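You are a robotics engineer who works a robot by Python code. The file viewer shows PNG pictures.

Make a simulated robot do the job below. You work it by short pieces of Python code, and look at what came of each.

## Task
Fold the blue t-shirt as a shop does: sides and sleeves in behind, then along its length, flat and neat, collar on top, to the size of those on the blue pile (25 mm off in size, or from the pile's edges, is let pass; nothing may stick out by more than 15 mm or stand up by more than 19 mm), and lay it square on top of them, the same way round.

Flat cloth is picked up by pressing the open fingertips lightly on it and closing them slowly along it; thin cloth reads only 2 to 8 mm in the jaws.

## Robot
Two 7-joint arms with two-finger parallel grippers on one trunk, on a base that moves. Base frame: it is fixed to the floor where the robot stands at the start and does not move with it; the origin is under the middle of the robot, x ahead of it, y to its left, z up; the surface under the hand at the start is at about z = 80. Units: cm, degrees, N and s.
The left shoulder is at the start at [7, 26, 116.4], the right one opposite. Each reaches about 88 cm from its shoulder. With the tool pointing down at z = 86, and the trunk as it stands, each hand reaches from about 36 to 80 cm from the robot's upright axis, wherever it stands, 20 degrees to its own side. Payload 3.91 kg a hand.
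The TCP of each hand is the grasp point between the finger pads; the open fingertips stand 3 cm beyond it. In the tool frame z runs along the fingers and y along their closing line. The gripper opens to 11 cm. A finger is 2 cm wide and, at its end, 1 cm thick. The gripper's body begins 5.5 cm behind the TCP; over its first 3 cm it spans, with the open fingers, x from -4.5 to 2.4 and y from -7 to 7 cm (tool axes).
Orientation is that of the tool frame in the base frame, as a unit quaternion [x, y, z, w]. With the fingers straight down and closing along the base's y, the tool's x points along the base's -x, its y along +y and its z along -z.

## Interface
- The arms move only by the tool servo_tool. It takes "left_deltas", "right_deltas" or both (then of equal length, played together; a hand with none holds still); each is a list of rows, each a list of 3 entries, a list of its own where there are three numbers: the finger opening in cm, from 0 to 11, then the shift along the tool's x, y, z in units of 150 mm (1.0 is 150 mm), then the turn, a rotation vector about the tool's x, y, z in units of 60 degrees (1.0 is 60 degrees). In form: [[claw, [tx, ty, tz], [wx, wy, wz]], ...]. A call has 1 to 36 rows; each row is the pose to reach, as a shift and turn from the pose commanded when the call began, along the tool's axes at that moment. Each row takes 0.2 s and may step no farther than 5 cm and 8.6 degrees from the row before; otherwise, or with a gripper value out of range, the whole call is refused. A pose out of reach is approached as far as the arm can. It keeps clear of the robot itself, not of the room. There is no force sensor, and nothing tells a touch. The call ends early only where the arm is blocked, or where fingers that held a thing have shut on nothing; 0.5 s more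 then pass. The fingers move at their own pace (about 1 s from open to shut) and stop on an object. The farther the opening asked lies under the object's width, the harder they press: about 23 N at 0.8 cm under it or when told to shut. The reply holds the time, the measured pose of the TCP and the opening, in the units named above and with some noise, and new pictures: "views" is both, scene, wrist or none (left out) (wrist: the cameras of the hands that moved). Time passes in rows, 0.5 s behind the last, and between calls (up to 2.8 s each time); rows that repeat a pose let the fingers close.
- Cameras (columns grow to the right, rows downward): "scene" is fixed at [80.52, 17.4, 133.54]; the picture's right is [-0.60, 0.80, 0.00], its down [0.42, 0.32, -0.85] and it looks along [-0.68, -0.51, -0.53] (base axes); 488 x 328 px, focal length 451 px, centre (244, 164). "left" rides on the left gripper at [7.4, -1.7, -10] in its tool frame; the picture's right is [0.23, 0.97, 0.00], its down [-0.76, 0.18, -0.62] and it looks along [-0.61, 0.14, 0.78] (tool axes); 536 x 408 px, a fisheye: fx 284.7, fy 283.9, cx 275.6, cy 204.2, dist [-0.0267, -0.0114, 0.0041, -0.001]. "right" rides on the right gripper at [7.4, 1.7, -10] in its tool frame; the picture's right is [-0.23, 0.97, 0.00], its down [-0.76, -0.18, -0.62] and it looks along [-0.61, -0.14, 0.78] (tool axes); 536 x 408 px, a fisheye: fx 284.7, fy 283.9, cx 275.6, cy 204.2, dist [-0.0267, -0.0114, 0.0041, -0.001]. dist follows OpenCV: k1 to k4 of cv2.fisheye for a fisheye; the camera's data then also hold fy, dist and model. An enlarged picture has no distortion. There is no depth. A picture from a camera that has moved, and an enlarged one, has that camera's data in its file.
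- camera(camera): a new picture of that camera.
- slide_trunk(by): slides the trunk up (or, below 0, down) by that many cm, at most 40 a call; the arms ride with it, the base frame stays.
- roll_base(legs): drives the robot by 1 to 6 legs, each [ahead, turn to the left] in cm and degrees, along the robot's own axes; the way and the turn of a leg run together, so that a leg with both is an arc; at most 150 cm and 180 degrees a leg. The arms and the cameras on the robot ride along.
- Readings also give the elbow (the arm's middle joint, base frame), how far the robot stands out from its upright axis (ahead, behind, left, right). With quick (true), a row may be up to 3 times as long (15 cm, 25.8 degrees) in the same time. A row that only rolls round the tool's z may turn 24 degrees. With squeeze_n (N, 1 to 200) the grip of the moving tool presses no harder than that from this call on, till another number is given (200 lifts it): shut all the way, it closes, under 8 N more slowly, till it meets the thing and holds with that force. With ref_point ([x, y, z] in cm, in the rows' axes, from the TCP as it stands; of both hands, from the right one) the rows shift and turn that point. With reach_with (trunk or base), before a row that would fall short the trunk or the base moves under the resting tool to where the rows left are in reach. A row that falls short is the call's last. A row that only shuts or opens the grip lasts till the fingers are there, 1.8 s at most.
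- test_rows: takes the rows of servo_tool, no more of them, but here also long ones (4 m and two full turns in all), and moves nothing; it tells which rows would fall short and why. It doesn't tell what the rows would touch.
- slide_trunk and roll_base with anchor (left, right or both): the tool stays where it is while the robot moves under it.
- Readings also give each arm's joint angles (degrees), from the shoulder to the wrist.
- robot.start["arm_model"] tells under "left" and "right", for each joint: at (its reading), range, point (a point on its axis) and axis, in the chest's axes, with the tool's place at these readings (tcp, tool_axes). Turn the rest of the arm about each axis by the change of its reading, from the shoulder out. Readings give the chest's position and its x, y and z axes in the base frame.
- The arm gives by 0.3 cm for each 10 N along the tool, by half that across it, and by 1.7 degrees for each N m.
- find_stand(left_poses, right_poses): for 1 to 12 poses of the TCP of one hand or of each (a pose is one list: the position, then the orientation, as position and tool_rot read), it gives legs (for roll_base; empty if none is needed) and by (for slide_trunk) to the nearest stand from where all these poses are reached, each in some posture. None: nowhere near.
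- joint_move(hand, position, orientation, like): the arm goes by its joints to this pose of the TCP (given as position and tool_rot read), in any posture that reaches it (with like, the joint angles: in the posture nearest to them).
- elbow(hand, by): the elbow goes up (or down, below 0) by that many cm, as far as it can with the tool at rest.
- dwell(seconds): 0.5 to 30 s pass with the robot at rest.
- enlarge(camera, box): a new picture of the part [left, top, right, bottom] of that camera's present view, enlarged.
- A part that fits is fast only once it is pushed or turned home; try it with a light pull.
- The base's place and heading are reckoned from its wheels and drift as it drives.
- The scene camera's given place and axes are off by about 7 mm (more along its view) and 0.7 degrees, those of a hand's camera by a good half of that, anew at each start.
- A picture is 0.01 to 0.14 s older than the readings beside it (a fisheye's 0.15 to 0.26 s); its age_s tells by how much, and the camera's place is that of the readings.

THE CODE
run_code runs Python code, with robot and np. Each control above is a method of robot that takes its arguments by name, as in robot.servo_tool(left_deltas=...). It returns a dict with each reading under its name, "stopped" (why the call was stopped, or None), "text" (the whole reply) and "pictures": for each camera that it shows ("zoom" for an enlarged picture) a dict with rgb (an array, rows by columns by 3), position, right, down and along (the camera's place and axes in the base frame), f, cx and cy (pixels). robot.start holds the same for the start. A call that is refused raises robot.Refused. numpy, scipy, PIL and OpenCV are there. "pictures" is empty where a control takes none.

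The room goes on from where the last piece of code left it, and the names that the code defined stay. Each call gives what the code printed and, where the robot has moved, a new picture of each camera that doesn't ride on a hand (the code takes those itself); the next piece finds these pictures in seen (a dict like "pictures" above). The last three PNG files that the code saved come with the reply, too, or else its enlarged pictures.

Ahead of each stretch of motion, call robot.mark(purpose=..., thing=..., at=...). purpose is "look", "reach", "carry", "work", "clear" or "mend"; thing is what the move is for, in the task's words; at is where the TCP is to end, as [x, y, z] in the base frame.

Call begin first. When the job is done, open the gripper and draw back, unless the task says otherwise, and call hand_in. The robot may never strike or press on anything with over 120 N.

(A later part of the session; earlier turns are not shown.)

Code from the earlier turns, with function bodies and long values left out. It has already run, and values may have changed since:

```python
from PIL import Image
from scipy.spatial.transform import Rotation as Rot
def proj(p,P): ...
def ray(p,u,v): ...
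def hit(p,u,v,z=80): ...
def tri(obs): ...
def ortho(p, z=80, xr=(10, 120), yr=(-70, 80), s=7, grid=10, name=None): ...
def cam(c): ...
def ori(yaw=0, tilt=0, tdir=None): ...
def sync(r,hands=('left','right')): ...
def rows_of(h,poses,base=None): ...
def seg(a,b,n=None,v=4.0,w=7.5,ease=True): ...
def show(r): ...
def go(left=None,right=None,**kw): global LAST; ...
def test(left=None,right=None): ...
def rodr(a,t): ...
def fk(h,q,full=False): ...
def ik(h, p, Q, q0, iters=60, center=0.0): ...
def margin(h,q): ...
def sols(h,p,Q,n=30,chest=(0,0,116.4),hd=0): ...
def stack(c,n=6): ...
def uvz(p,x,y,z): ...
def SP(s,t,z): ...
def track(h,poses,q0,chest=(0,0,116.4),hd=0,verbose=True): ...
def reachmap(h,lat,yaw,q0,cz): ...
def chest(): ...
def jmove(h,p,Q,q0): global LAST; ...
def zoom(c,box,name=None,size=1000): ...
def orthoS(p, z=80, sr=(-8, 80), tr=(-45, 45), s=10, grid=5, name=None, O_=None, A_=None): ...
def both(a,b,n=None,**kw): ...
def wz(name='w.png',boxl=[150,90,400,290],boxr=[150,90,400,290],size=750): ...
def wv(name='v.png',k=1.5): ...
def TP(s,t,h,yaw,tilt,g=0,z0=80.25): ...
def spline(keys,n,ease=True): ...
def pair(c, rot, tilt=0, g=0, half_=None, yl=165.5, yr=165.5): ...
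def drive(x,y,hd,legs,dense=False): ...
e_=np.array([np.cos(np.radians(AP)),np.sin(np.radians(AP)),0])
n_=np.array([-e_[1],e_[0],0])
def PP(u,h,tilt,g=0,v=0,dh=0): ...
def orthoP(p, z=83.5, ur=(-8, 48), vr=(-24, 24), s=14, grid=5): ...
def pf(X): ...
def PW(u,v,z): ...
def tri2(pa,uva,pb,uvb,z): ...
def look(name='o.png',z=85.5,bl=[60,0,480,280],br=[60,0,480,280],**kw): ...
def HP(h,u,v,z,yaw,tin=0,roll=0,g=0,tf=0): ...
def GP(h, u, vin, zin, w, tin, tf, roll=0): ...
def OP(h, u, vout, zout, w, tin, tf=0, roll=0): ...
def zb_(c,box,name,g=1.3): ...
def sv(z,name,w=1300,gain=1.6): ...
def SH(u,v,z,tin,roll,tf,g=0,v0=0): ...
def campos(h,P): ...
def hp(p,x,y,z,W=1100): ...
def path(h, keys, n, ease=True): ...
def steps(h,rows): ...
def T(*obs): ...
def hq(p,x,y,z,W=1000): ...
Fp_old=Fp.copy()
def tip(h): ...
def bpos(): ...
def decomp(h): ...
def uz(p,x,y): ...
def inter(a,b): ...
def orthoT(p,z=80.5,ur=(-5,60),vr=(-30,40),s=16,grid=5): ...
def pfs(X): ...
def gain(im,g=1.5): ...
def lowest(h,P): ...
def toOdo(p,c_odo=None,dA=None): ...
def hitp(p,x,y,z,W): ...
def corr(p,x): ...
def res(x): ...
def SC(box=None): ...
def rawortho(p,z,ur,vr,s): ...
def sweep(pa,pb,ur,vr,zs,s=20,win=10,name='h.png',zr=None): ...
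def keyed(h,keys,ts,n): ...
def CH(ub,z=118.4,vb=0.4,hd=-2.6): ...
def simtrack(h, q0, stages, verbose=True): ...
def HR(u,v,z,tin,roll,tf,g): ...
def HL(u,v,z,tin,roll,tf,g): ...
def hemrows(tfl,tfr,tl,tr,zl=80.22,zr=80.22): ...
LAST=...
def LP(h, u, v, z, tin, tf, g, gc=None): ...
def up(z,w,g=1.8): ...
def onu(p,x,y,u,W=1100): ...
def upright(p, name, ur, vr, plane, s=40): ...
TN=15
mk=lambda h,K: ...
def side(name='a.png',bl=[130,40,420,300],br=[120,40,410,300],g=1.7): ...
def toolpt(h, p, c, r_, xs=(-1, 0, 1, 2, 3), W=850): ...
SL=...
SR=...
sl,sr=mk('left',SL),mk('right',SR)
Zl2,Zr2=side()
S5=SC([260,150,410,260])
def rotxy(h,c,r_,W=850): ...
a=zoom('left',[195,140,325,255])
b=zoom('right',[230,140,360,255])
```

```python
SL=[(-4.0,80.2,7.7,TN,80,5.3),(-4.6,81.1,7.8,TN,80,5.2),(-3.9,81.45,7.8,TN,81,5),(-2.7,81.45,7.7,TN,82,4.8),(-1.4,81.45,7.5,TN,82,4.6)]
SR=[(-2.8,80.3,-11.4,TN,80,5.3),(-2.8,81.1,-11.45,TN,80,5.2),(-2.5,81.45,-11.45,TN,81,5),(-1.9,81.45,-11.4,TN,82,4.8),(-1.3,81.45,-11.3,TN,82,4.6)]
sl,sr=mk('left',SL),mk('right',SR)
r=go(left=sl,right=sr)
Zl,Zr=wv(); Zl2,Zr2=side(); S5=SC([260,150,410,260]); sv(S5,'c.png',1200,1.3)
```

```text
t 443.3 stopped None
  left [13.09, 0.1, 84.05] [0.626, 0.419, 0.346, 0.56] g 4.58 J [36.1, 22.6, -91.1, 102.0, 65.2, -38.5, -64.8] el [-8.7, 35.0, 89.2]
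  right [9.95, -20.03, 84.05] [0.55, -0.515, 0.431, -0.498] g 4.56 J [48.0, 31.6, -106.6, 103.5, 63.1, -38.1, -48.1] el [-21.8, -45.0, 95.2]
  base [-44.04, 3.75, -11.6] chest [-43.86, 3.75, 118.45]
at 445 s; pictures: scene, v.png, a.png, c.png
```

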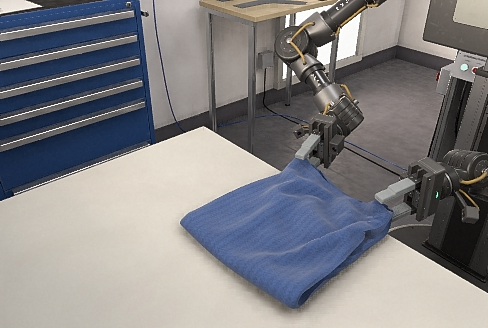

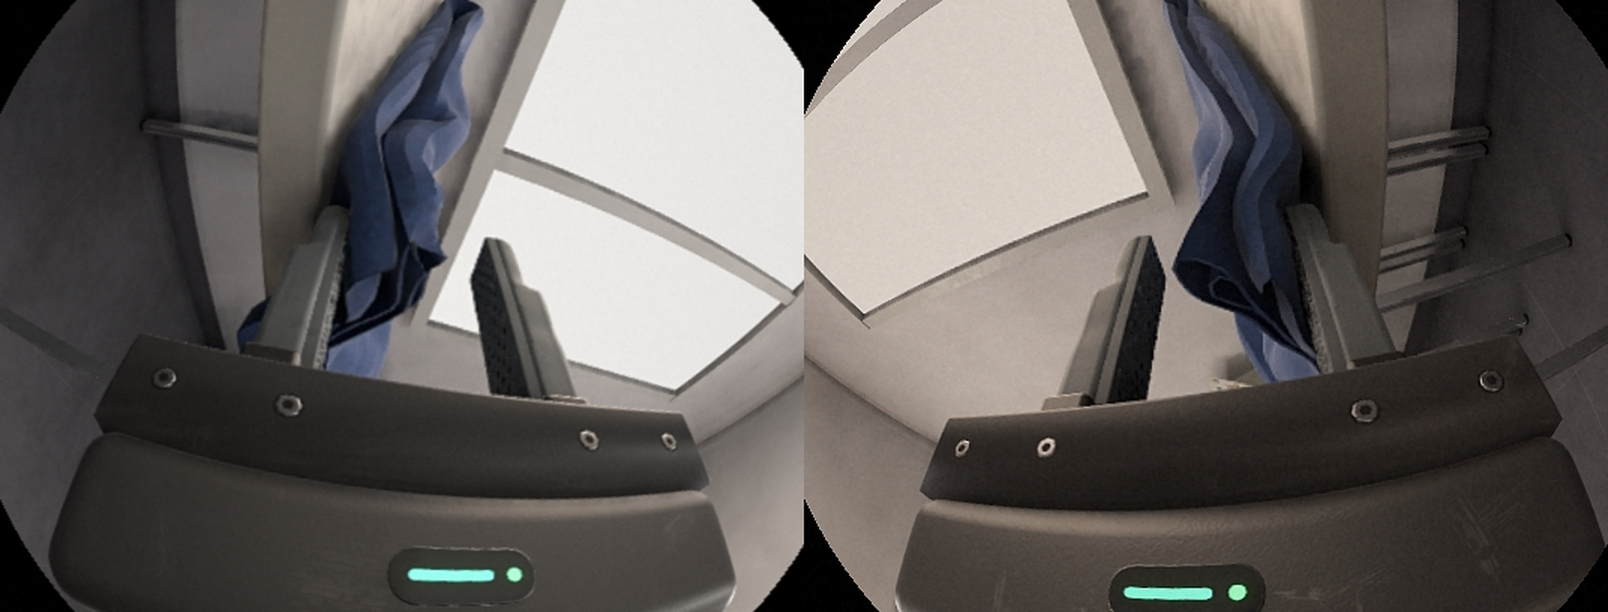

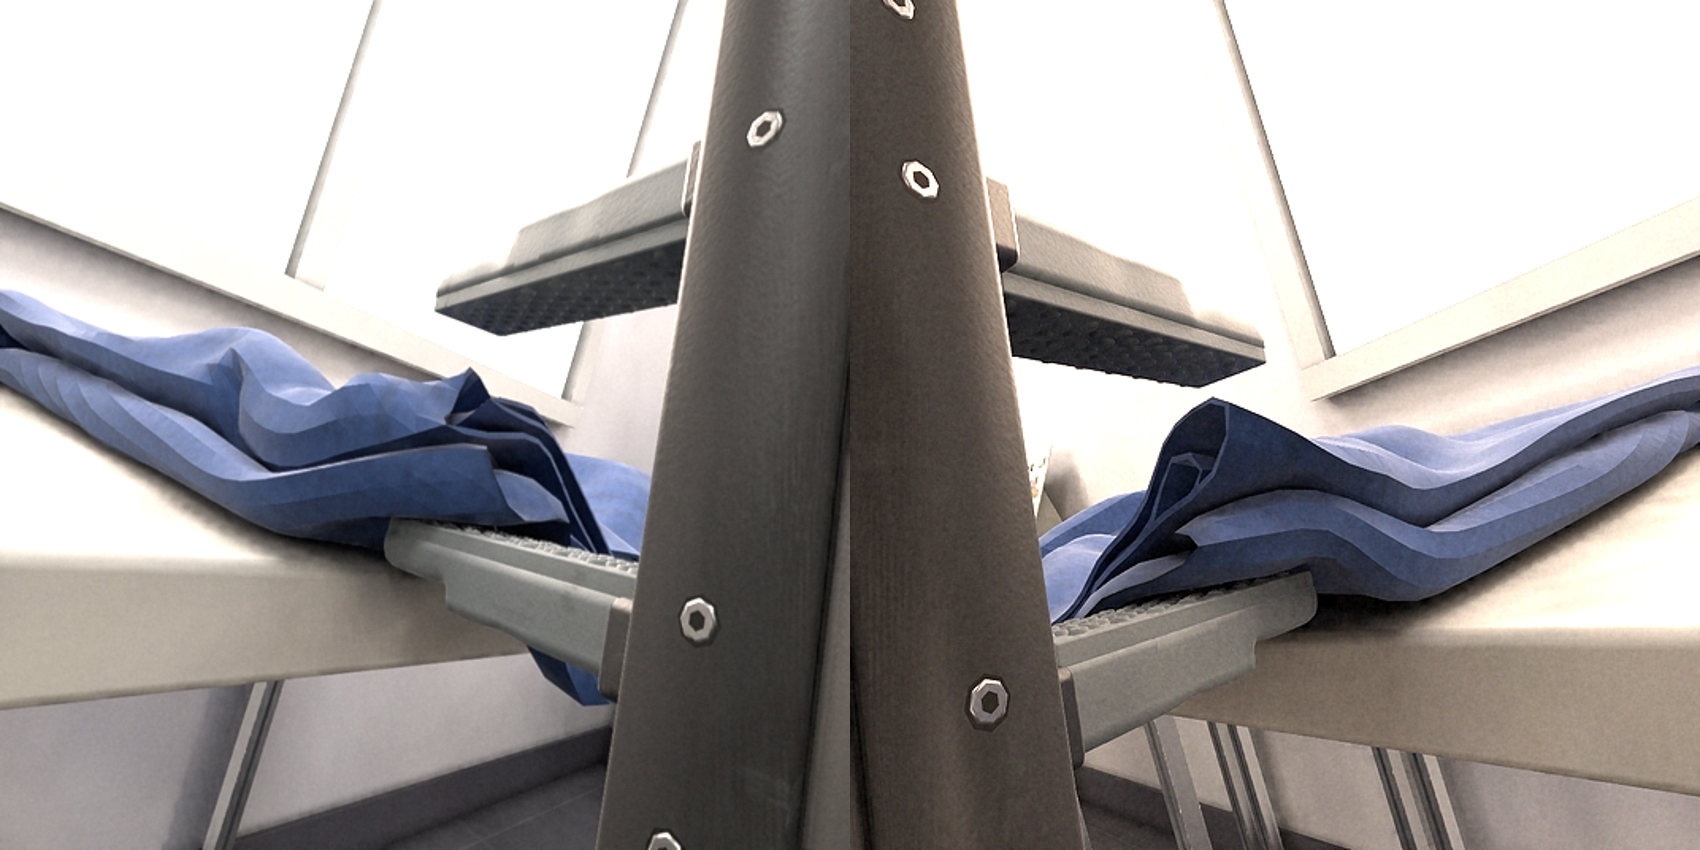

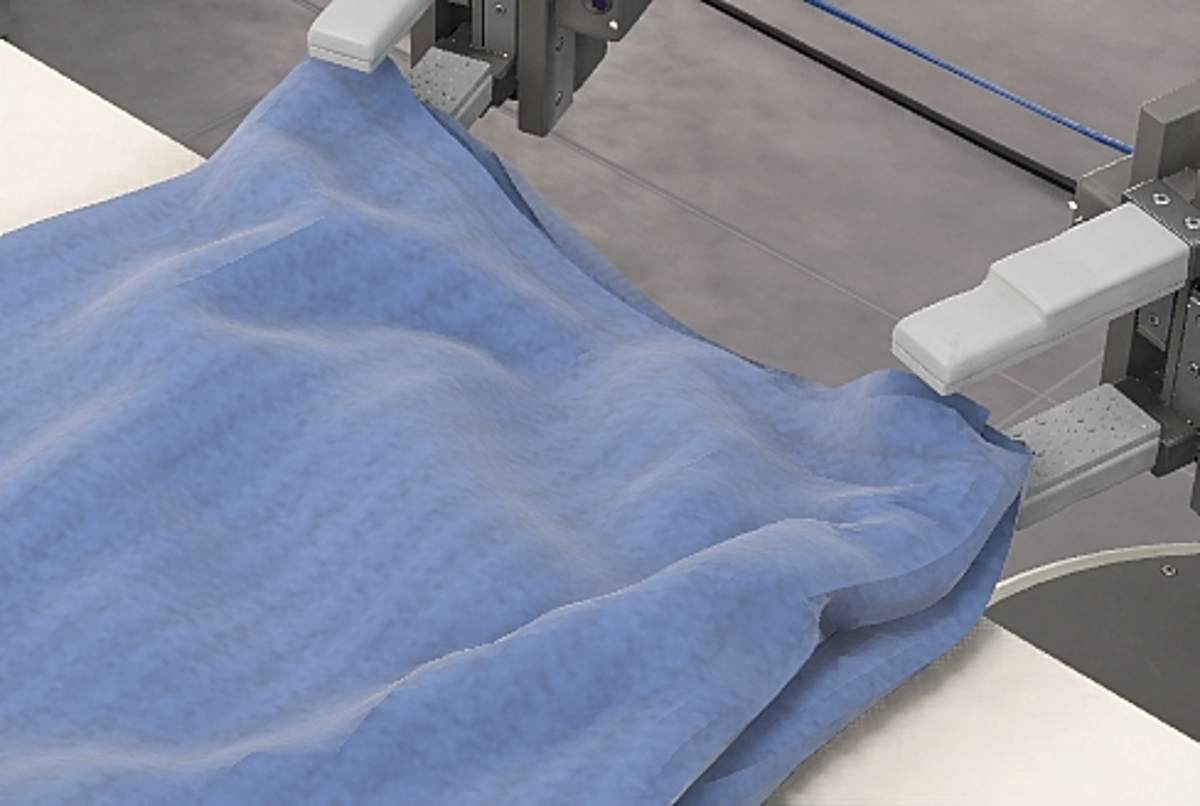

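```python
for nm,c,r_,xs in (('hem outer',447,420,(1,2)),('hem top',472,369,(0,1,2)),('hem 2',527,405,(0,1)),('hem in',570,460,(-1,0,1)),('sh corner',491,447,(1,2)),('sh low',568,520,(-1,0,1))): print('L',nm,toolpt('left',Zl2,c,r_,xs))
for nm,c,r_,xs in (('hem top',1213-850,399,(0,1,2)),('hem outer',1228-850,450,(1,2)),('hem in',1160-850,455,(-1,0)),('hem in2',1140-850,515,(-1,0)),('sh corner',1178-850,533,(1,2)),('sh in',1090-850,605,(-1,0))): print('R',nm,toolpt('right',Zr2,c,r_,xs))
print(T((S5,1031,452,1200),(Zl2,*rotxy('left',491,447),850)))
a=zoom('left',[195,140,325,255]); b=zoom('right',[230,140,360,255])
Image.fromarray(np.hstack([np.rot90(up(a,850,1.7),1),np.rot90(up(b,850,1.7),-1)])).save('a.png')
S6=SC([330,195,385,240]); sv(S6,'b.png',900,1.3)
```

```text
L hem outer x1 depth 1.8 y -0.2 [-2.5  8.9 83.7] | x2 depth 3.6 y -0.4 [-4.  10.4 83.7]
L hem top x0 depth 0.7 y 1.3 [-1.5  7.7 85. ] | x1 depth 2.4 y 0.9 [-2.9  9.1 84.8] | x2 depth 4.1 y 0.5 [-4.3 10.5 84.6]
L hem 2 x0 depth 3.0 y 0.4 [-3.8  8.3 84.4] | x1 depth 4.4 y 0.1 [-4.9  9.6 84.3]
L hem in x-1 depth 3.5 y -0.5 [-4.6  7.4 83.6] | x0 depth 4.6 y -0.6 [-5.5  8.7 83.6] | x1 depth 5.7 y -0.8 [-6.3 10.  83.6]
L sh corner x1 depth 3.6 y -0.7 [-4.2  9.4 83.4] | x2 depth 5.1 y -0.8 [-5.4 10.7 83.4]
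L sh low x-1 depth 3.7 y -1.7 [-5.   7.5 82.5] | x0 depth 4.8 y -1.7 [-5.8  8.7 82.6] | x1 depth 5.9 y -1.7 [-6.6 10.  82.7]
R hem top x0 depth 1.2 y -1.7 [ -1.8 -11.6  85.5] | x1 depth 2.8 y -1.2 [ -3.1 -13.   85.2] | x2 depth 4.5 y -0.8 [ -4.5 -14.4  85. ]
R hem outer x1 depth 2.7 y -0.2 [ -3.1 -13.   84.2] | x2 depth 4.3 y 0.1 [ -4.4 -14.4  84.1]
R hem in x-1 depth 2.2 y -0.6 [ -3.1 -10.9  84.6] | x0 depth 3.5 y -0.4 [ -4.1 -12.2  84.5]
R hem in2 x-1 depth 3.2 y 0.6 [ -4.2 -11.2  83.5] | x0 depth 4.4 y 0.8 [ -5.1 -12.5  83.5]
R sh corner x1 depth 4.7 y 1.2 [ -5.2 -13.5  83. ] | x2 depth 6.0 y 1.3 [ -6.3 -14.8  83.1]
R sh in x-1 depth 5.0 y 2.2 [ -6.2 -11.6  82.2] | x0 depth 6.0 y 2.1 [ -6.8 -12.9  82.4]
(array([-4.1,  9.4, 83.3]), array([[ 0.3, -2.6],
       [-3.6, -4.8]]))
at 448 s; pictures: a.png, b.png
```

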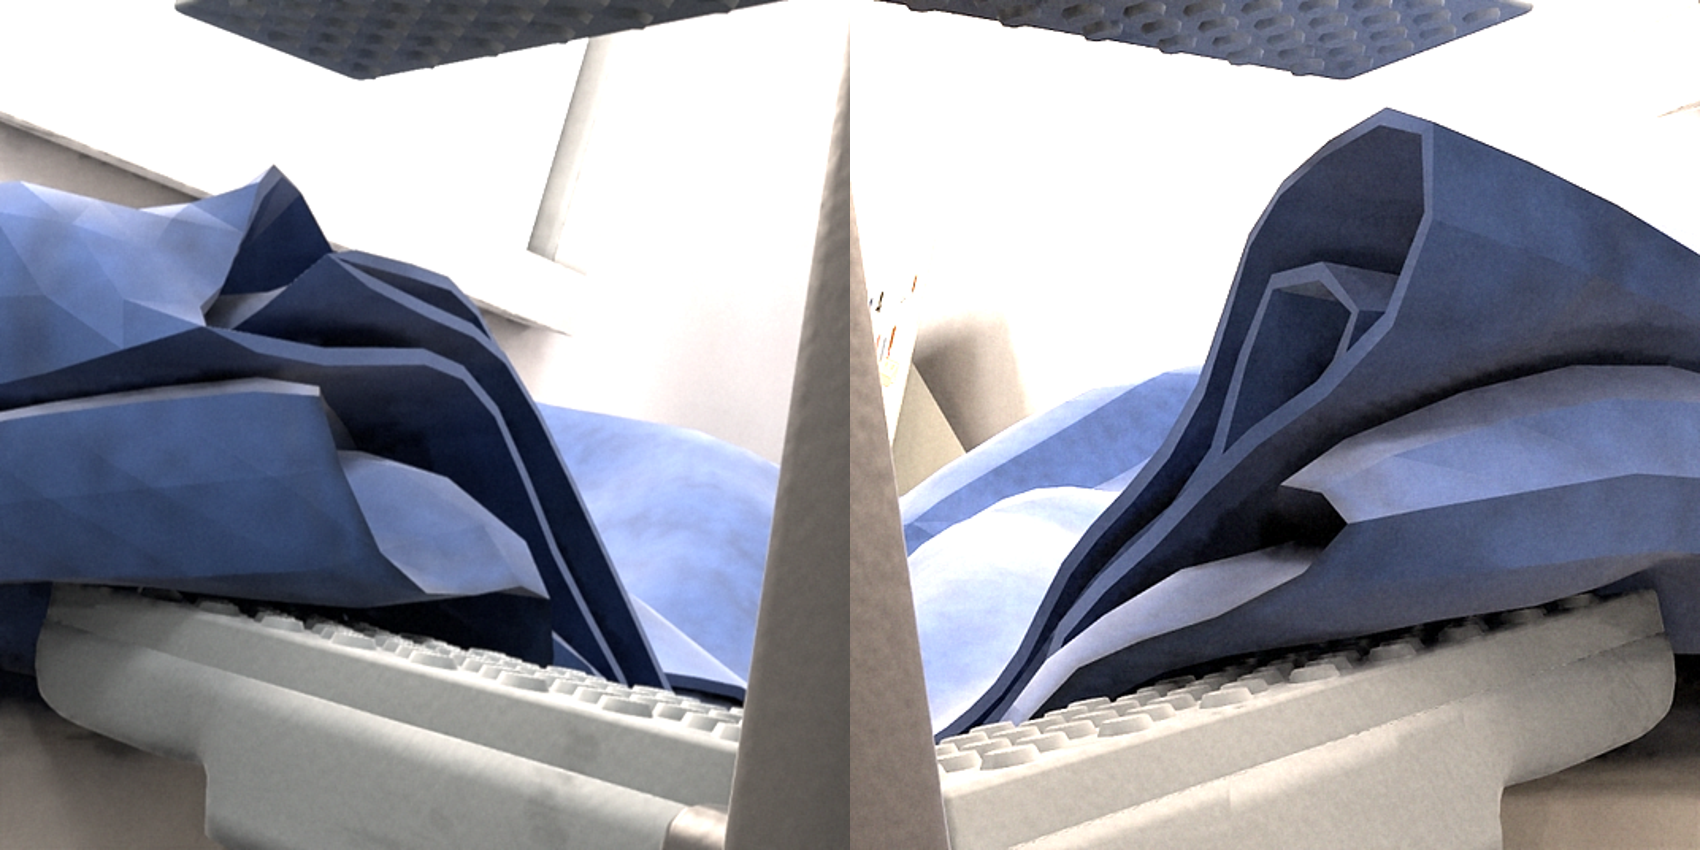

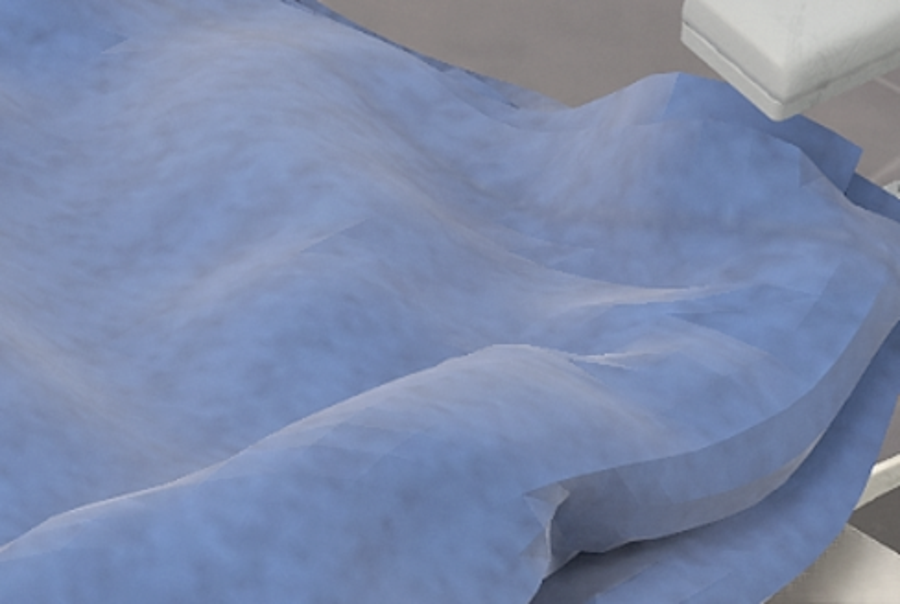

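```python
robot.mark(purpose='work',thing='folded blue t-shirt (grip all layers at the shoulders)',at=list(map(float,PW(-5,8,82.3))))
sl=[];sr=[]
for i,g in enumerate((3.9,3.2,2.5,1.8,1.1,1.0)):
    gg=g if g>1.05 else 0
    sl.append(LP('left',-1.5-0.15*i,7.5,81.45,TN,82,gg,g)); sr.append(LP('right',-1.4-0.15*i,-11.3,81.45,TN,82,gg,g))
r=go(left=sl,right=sr)
Zl,Zr=wv(); Zl2,Zr2=side(bl=[170,110,360,280],br=[190,110,380,280]); S5=SC([230,140,410,280]); sv(S5,'c.png',1200,1.3)
```

```text
t 449.6 stopped None
  left [12.03, 0.32, 82.33] [0.626, 0.42, 0.345, 0.56] g 0.74 J [34.0, 22.2, -91.6, 100.5, 66.1, -36.2, -64.6] el [-9.8, 35.0, 88.4]
  right [8.83, -19.85, 82.34] [0.55, -0.515, 0.431, -0.498] g 0.78 J [45.6, 31.1, -106.9, 102.1, 64.8, -36.1, -48.9] el [-22.6, -44.5, 94.1]
  base [-44.04, 3.75, -11.6] chest [-43.9, 3.76, 118.45]
at 450 s; pictures: scene, v.png, a.png, c.png
```

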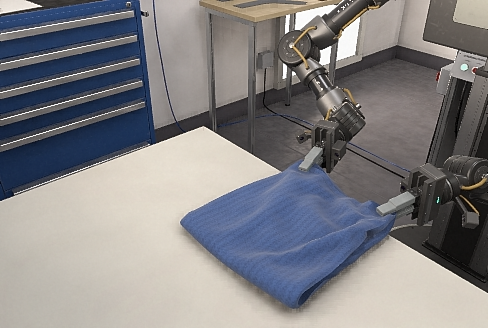

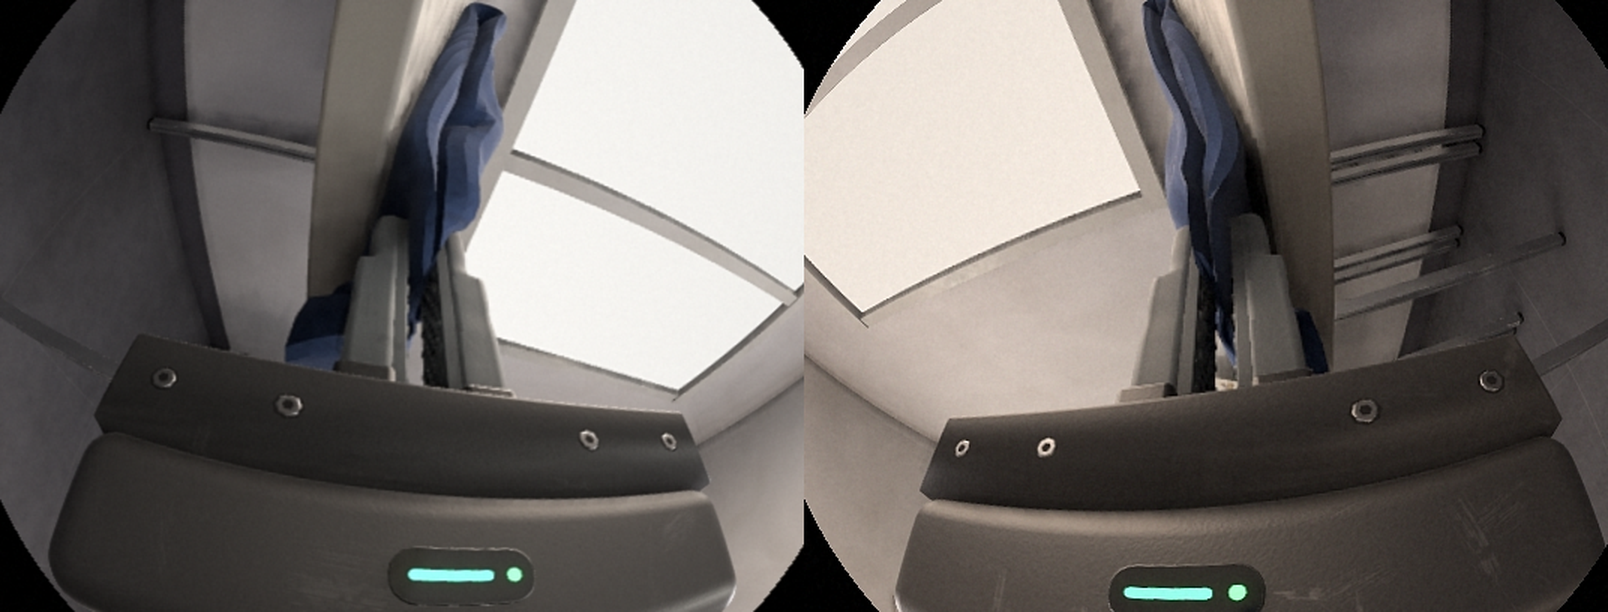

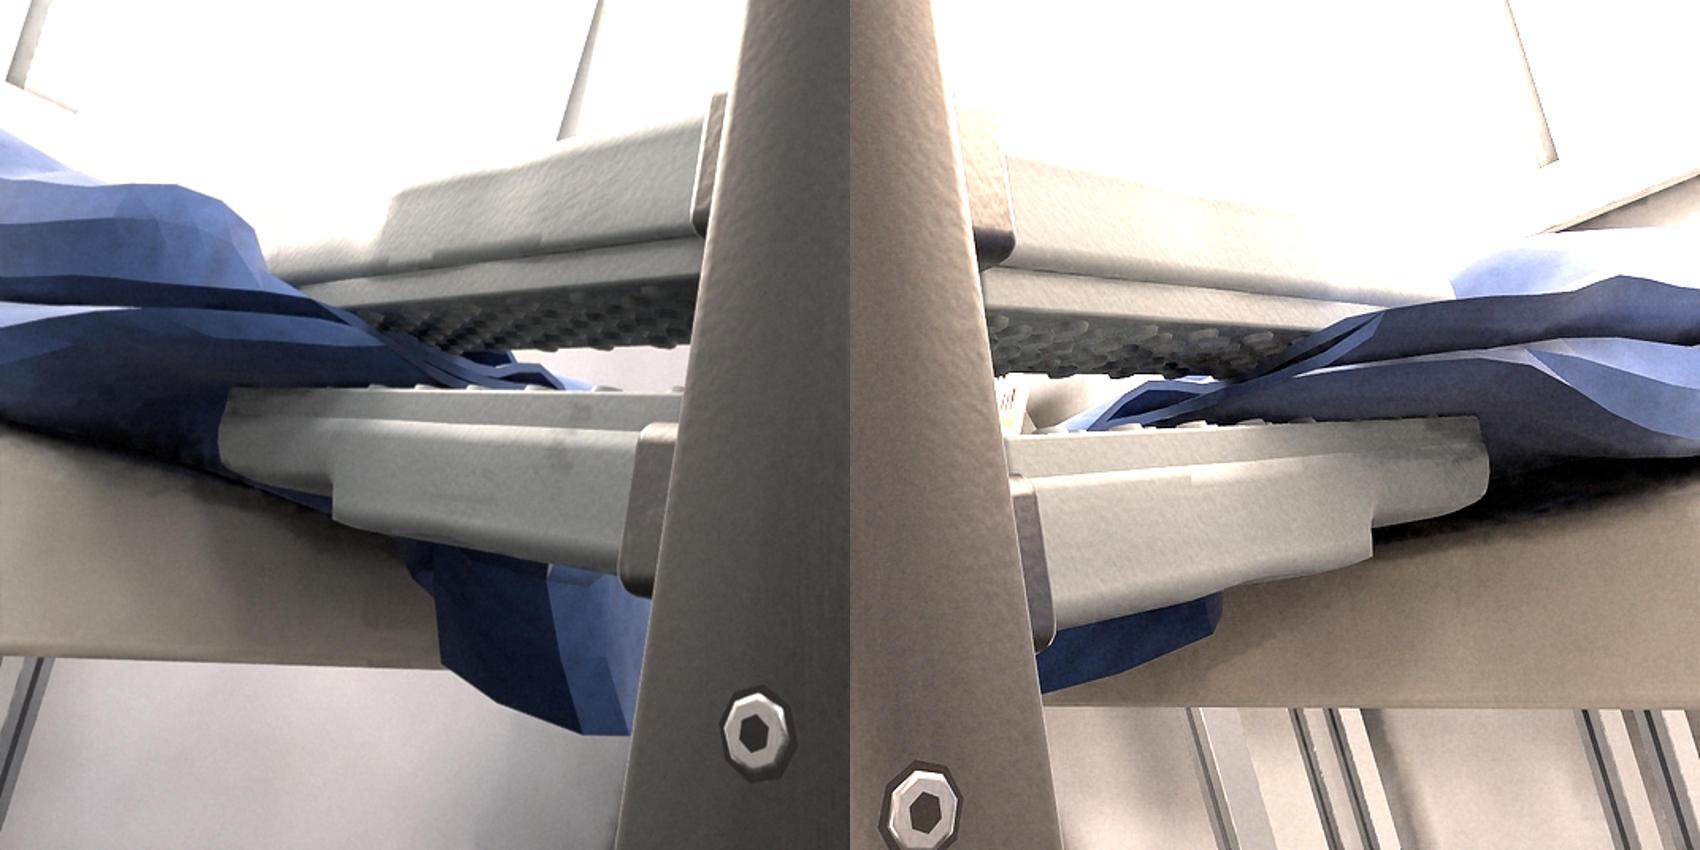

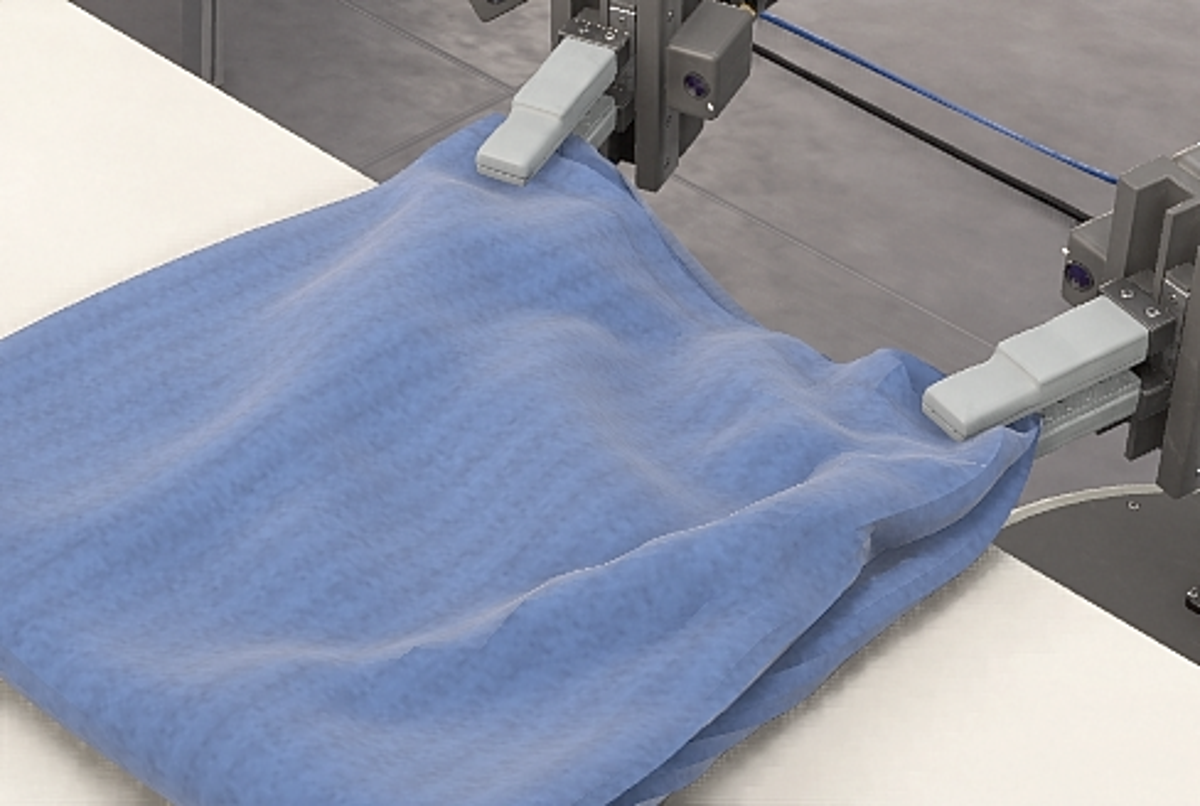

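```python
dl=decomp('left'); dr=decomp('right'); print(dl,dr)
def lift(keys,n):
    a=path('left',[dl]+[(u,-1.9+w,z,tn,-90,tf) for u,w,z,tn,tf in keys],n); b=path('right',[dr]+[(u,-1.9-w,z,tn,-90,tf) for u,w,z,tn,tf in keys],n)
    return a,b
for keys in ([(0,9.9,92,TN,58),(5,10,104,TN,35),(8,10,120,TN,20)],
             [(-1,9.9,90,TN,50),(3,10,100,TN,30),(8,10,120,TN,20)],
             [(0,9.9,92,TN,70),(5,10,104,TN,62),(8,10,120,TN,55)]):
    a,b=lift(keys,24); print(steps('left',a)); t=test(left=a,right=b)
def selfmotion(h,P,q0,c,hd,n=40,st=4):
    Z=Rot.from_euler('z',-hd,degrees=True); p=Z.apply(P[0]-c); Q=Z*P[1]
    q,e=ik(h,p,Q,q0); out=[]
    for sg in (1,-1):
        qq=q.copy(); prev=None; L=[]
        for i in range(n):
            pp,QQ,pts,axs=fk(h,qq,True); J=np.vstack([np.cross(axs,pp-pts).T,20*axs.T]); nv=np.linalg.svd(J)[2][-1]
            if prev is None: nv=nv*np.sign(nv[0])*sg
            elif nv@prev<0: nv=-nv
            prev=nv; q2=qq+nv*st*2
            if margin(h,q2)<1: break
            qq,e=ik(h,p,Q,q2); L.append((qq.round(0),round(fk(h,qq,True)[2][3][2]+c[2])))
        out.append(L)
    return out[1][::-1]+[(q.round(0),round(fk(h,q,True)[2][3][2]+c[2]))]+out[0]
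for P in (HL(0,8,92,TN,-90,60,0),):
    for q,z in selfmotion('left',P,LAST['left_joint angles'],*chest())[::3]: print(q,z)
```

```text
(np.float64(-2.2), np.float64(7.5), np.float64(81.9), np.float64(15.0), np.float64(-90.0), np.float64(82.0)) (np.float64(-2.1), np.float64(-11.3), np.float64(81.9), np.float64(15.0), np.float64(-90.0), np.float64(82.0))
(np.float64(2.28), np.float64(3.87))
left hand would fall short: row 15, 16, 17, 18, 19, 20, 21, 22, 23, 24 (row 15: joint 6 at its end (1 is at the shoulder); short by 0.7 cm and 1.0 degrees; another posture of the arm reaches the last pose; with reach_with the robot looks for a place from which the rows are in reach)
(np.float64(2.77), np.float64(5.05))
left hand would fall short: row 14, 15, 16, 17, 18, 19, 20, 21, 22, 23, 24 (row 14: joint 6 at its end (1 is at the shoulder); short by 1.6 cm and 1.0 degrees; another posture of the arm reaches the last pose; with reach_with the robot looks for a place from which the rows are in reach)
(np.float64(1.97), np.float64(1.84))
every row is in reach
[  14.  -21.  -18.  118.   45.  -70. -134.] 85
[  17.   -8.  -29.  118.   45.  -72. -117.] 84
[ 20.   2. -37. 119.  39. -74. -98.] 84
[ 24.  10. -43. 119.  30. -75. -79.] 85
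[ 28.  16. -46. 119.  17. -76. -60.] 87
[ 32.  20. -49. 119.   3. -76. -42.] 89
[ 37.  24. -52. 119. -11. -76. -23.] 91
[ 43.  26. -56. 119. -24. -76.  -5.] 94
[ 51.  28. -64. 119. -35. -75.  13.] 98
[ 61.  29. -75. 119. -42. -73.  31.] 103
[ 72.  29. -88. 118. -45. -72.  46.] 108
[  84.   26. -103.  118.  -45.  -70.   60.] 114
[  95.   20. -118.  119.  -42.  -67.   74.] 120
[ 105.   11. -133.  119.  -37.  -65.   86.] 126
at 450 s; pictures: scene
```

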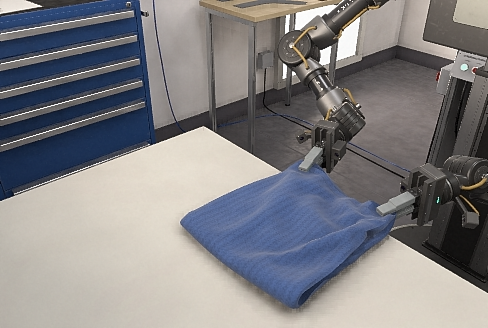

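```python
robot.mark(purpose='carry',thing='folded blue t-shirt to the blue pile',at=[76.0,47.0,88.0])
a,b=lift([(-1.9,9.6,84.5,TN,76),(0,9.9,92,TN,60)],7)
t=test(left=a,right=b)
if 'every row is in reach' in t['text']:
    r=go(left=a,right=b)
    if min(r['left_grip_width'],r['right_grip_width'])>0.5:
        r=robot.elbow(hand='left',by=24); LAST=r; show(r); sync(r)
    dl=decomp('left'); dr=decomp('right'); print(dl,dr)
    Zl,Zr=wv(); S5=SC([150,90,430,328]); sv(S5,'c.png',1200,1.3)
    a,b=lift([(5,10,104,TN,42),(8,10,120,TN,25)],16); t=test(left=a,right=b)
```

```text
every row is in reach
t 452.6 stopped None
  left [14.65, 0.36, 93.39] [0.697, 0.508, 0.235, 0.449] g 0.73 J [33.1, 20.9, -49.3, 119.1, -0.1, -76.2, -37.2] el [-8.5, 34.6, 89.3]
  right [11.09, -20.75, 93.44] [-0.606, 0.612, -0.304, 0.408] g 0.78 J [70.8, 39.9, -90.7, 119.9, -21.1, -60.9, 21.2] el [-18.0, -50.5, 108.3]
  base [-44.04, 3.75, -11.6] chest [-43.89, 3.75, 118.53]
t 454.9 stopped None
  left [14.62, 0.39, 93.45] [0.696, 0.507, 0.235, 0.451] g 0.73 J [82.7, 26.3, -101.7, 118.3, -44.0, -69.9, 58.0] el [5.2, 34.6, 113.4]
  right [11.08, -20.7, 93.42] [-0.606, 0.612, -0.304, 0.408] g 0.78 J [70.7, 39.9, -90.7, 119.9, -20.8, -61.0, 20.9] el [-18.0, -50.5, 108.3]
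  base [-44.04, 3.75, -11.6] chest [-43.87, 3.79, 118.56]
(np.float64(0.1), np.float64(8.0), np.float64(92.0), np.float64(14.93), np.float64(-90.1), np.float64(60.02)) (np.float64(0.0), np.float64(-11.8), np.float64(92.0), np.float64(15.12), np.float64(-89.97), np.float64(60.01))
every row is in reach
at 456 s; pictures: scene, v.png, c.png
```

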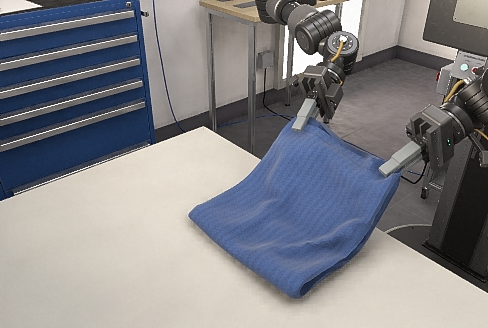

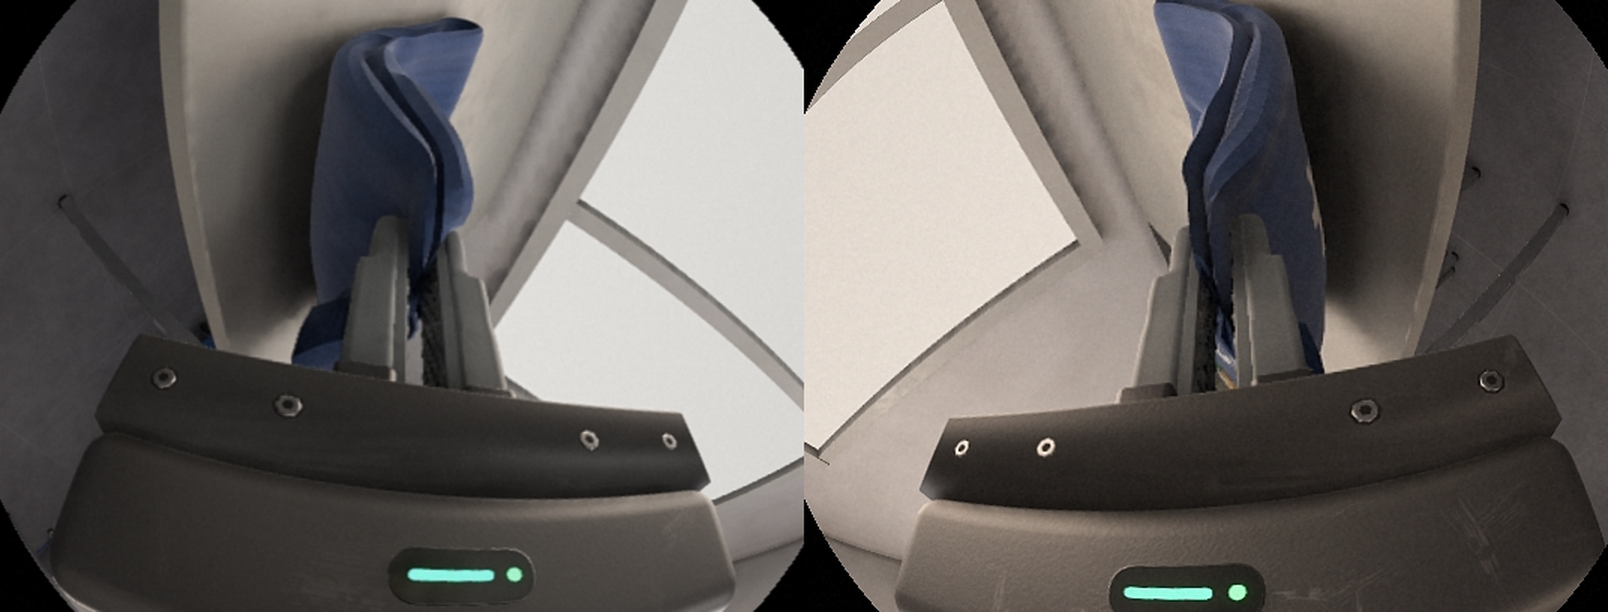

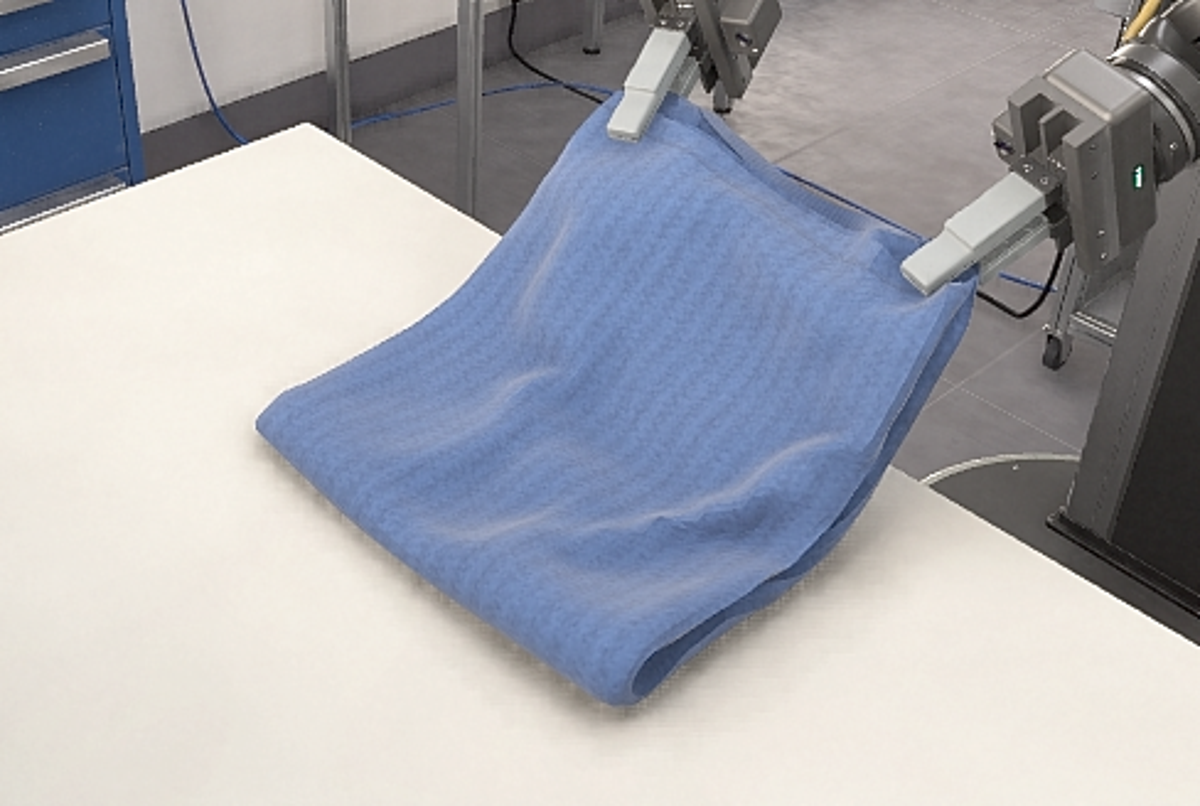

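```python
a,b=lift([(4,10,101,TN,44),(7,10.05,111,TN,26),(2,10.05,118.5,TN,16),(-10,10.05,120,TN,12),(-19,10.05,120,TN,10)],28)
print(steps('left',a)); t=test(left=a,right=b)
FP=Fp_old-2.7*e_+1.6*n_
legs_w=np.array([(FP+u*e_+v*n_)[:2] for u,v in ((-28.2,-22.2),(0.3,-17.5),(2.2,18.1))]); print(FP,legs_w)
from scipy.optimize import least_squares
x0,y0,h0=LAST['robot x, y, heading']; goal=(FP-43*e_+15.5*n_)[:2]
def mkl(x): return [[x[0],x[1]],[x[2],0],[x[3],-17.0-h0-x[1]]]
s=least_squares(lambda x:np.r_[drive(x0,y0,h0,mkl(x))[-1][:2]-goal,0.05*(x[0]-34),0.05*(x[3]-40)],[34,89,33,40]); LEGS=np.round(mkl(s.x),1).tolist()
D=drive(x0,y0,h0,LEGS,dense=True); print(LEGS,drive(x0,y0,h0,LEGS).round(1),[np.linalg.norm(D[:,:2]-l,axis=1).min().round(1) for l in legs_w])
if 'every row is in reach' in t['text']:
    r=go(left=a,right=b)
    Zl,Zr=wv(); S5=SC([200,0,488,260]); sv(S5,'c.png',1100,1.3)
```

```text
(np.float64(2.39), np.float64(3.59))
every row is in reach
[54.49 52.12  0.  ] [[23.08 34.76]
 [51.96 34.8 ]
 [59.59 69.62]]
[[34.0, 94.2], [34.2, 0.0], [40.0, -99.6]] [[-19.4  21.3  82.6]
 [-15.   55.3  82.6]
 [ 14.6  74.3 -17. ]] [np.float64(40.4), np.float64(54.4), np.float64(45.2)]
t 462.0 stopped None
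  left [-2.15, 3.29, 122.81] [0.761, 0.631, -0.044, 0.149] g 0.72 J [137.1, 24.2, -89.8, 117.9, -69.8, 34.2, 107.1] el [-5.4, 35.4, 144.8]
  right [-5.74, -18.11, 122.8] [-0.647, 0.746, 0.018, 0.153] g 0.77 J [140.0, 32.7, -95.8, 119.6, -68.5, 37.2, 95.4] el [-24.5, -45.0, 144.0]
  base [-44.04, 3.75, -11.6] chest [-43.85, 3.76, 118.55]
at 463 s; pictures: scene, v.png, c.png
```

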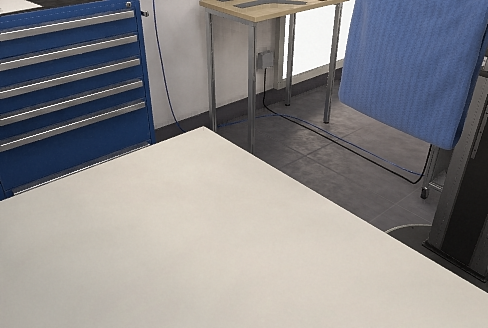

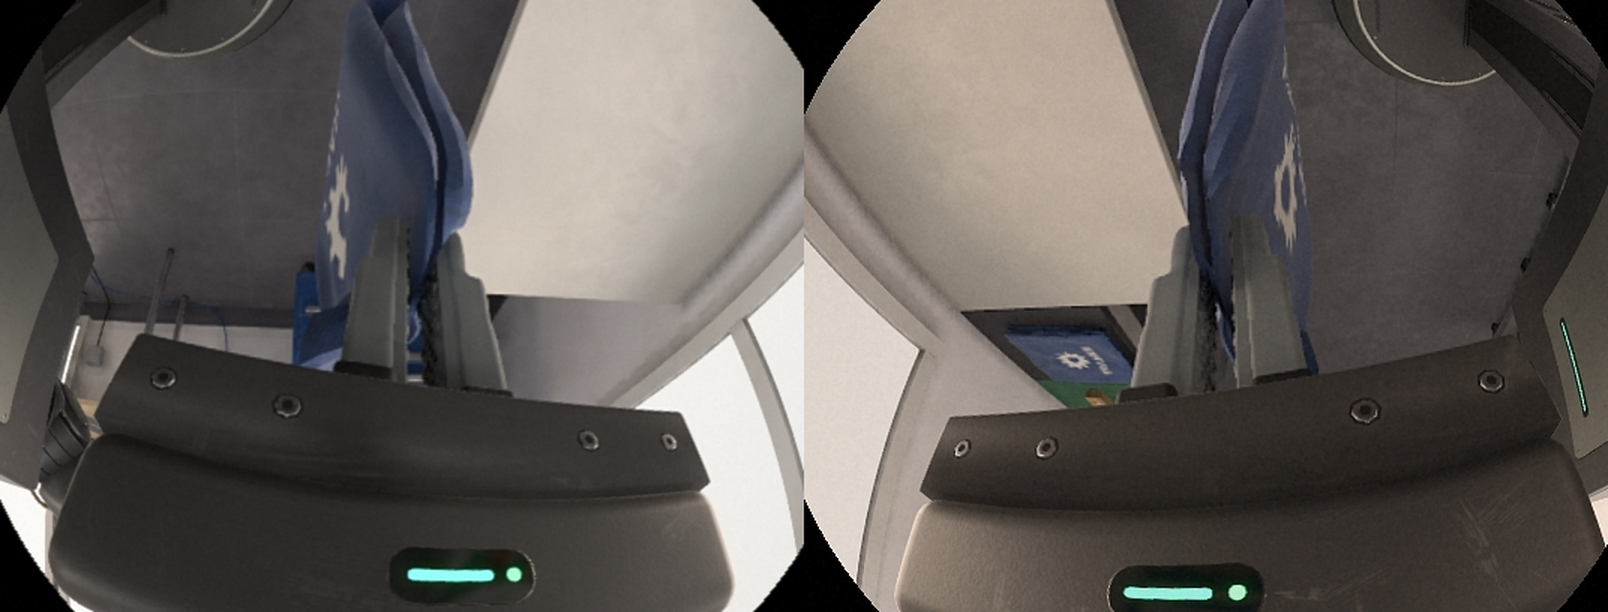

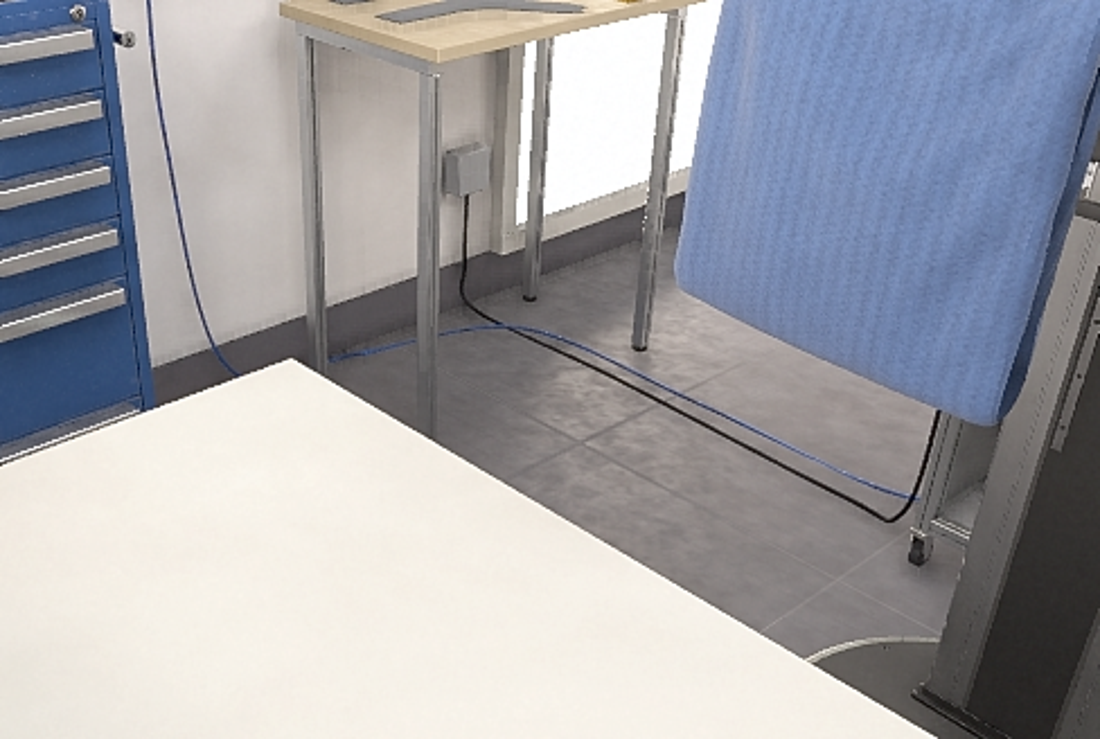

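```python
r=robot.roll_base(legs=LEGS); LAST=r; sync(r); show(r)
Fp=FP.copy()   # helpers now work in the pile's frame
print(bpos(),decomp('left'),decomp('right'))
Zl,Zr=wv()
A=gain(orthoP(Zl,z=83.3,ur=(-10,50),vr=(-26,30),s=14,grid=5),1.5)
B=gain(orthoP(Zr,z=83.3,ur=(-10,50),vr=(-26,30),s=14,grid=5),1.5)
Image.fromarray(np.hstack([A,B])).save('a.png')
```

```text
t 476.5 stopped None
  left [57.7, 68.72, 122.85] [0.804, 0.574, -0.053, 0.145] g 0.71 J [137.1, 24.2, -89.7, 117.8, -70.0, 34.2, 106.9] el [59.1, 101.0, 144.8]
  right [51.06, 48.06, 122.8] [-0.592, 0.791, 0.006, 0.155] g 0.76 J [139.9, 32.7, -95.6, 119.7, -68.6, 37.1, 95.5] el [28.6, 24.2, 144.0]
  base [16.77, 74.98, -19.6] chest [16.48, 75.17, 118.55]
[-40.9  16.5 -10.3] (np.float64(0.9), np.float64(16.1), np.float64(120.0), np.float64(16.09), np.float64(-81.43), np.float64(7.64)) (np.float64(-2.1), np.float64(-3.9), np.float64(119.9), np.float64(13.23), np.float64(-81.52), np.float64(12.08))
at 477 s; pictures: scene, v.png, a.png
```

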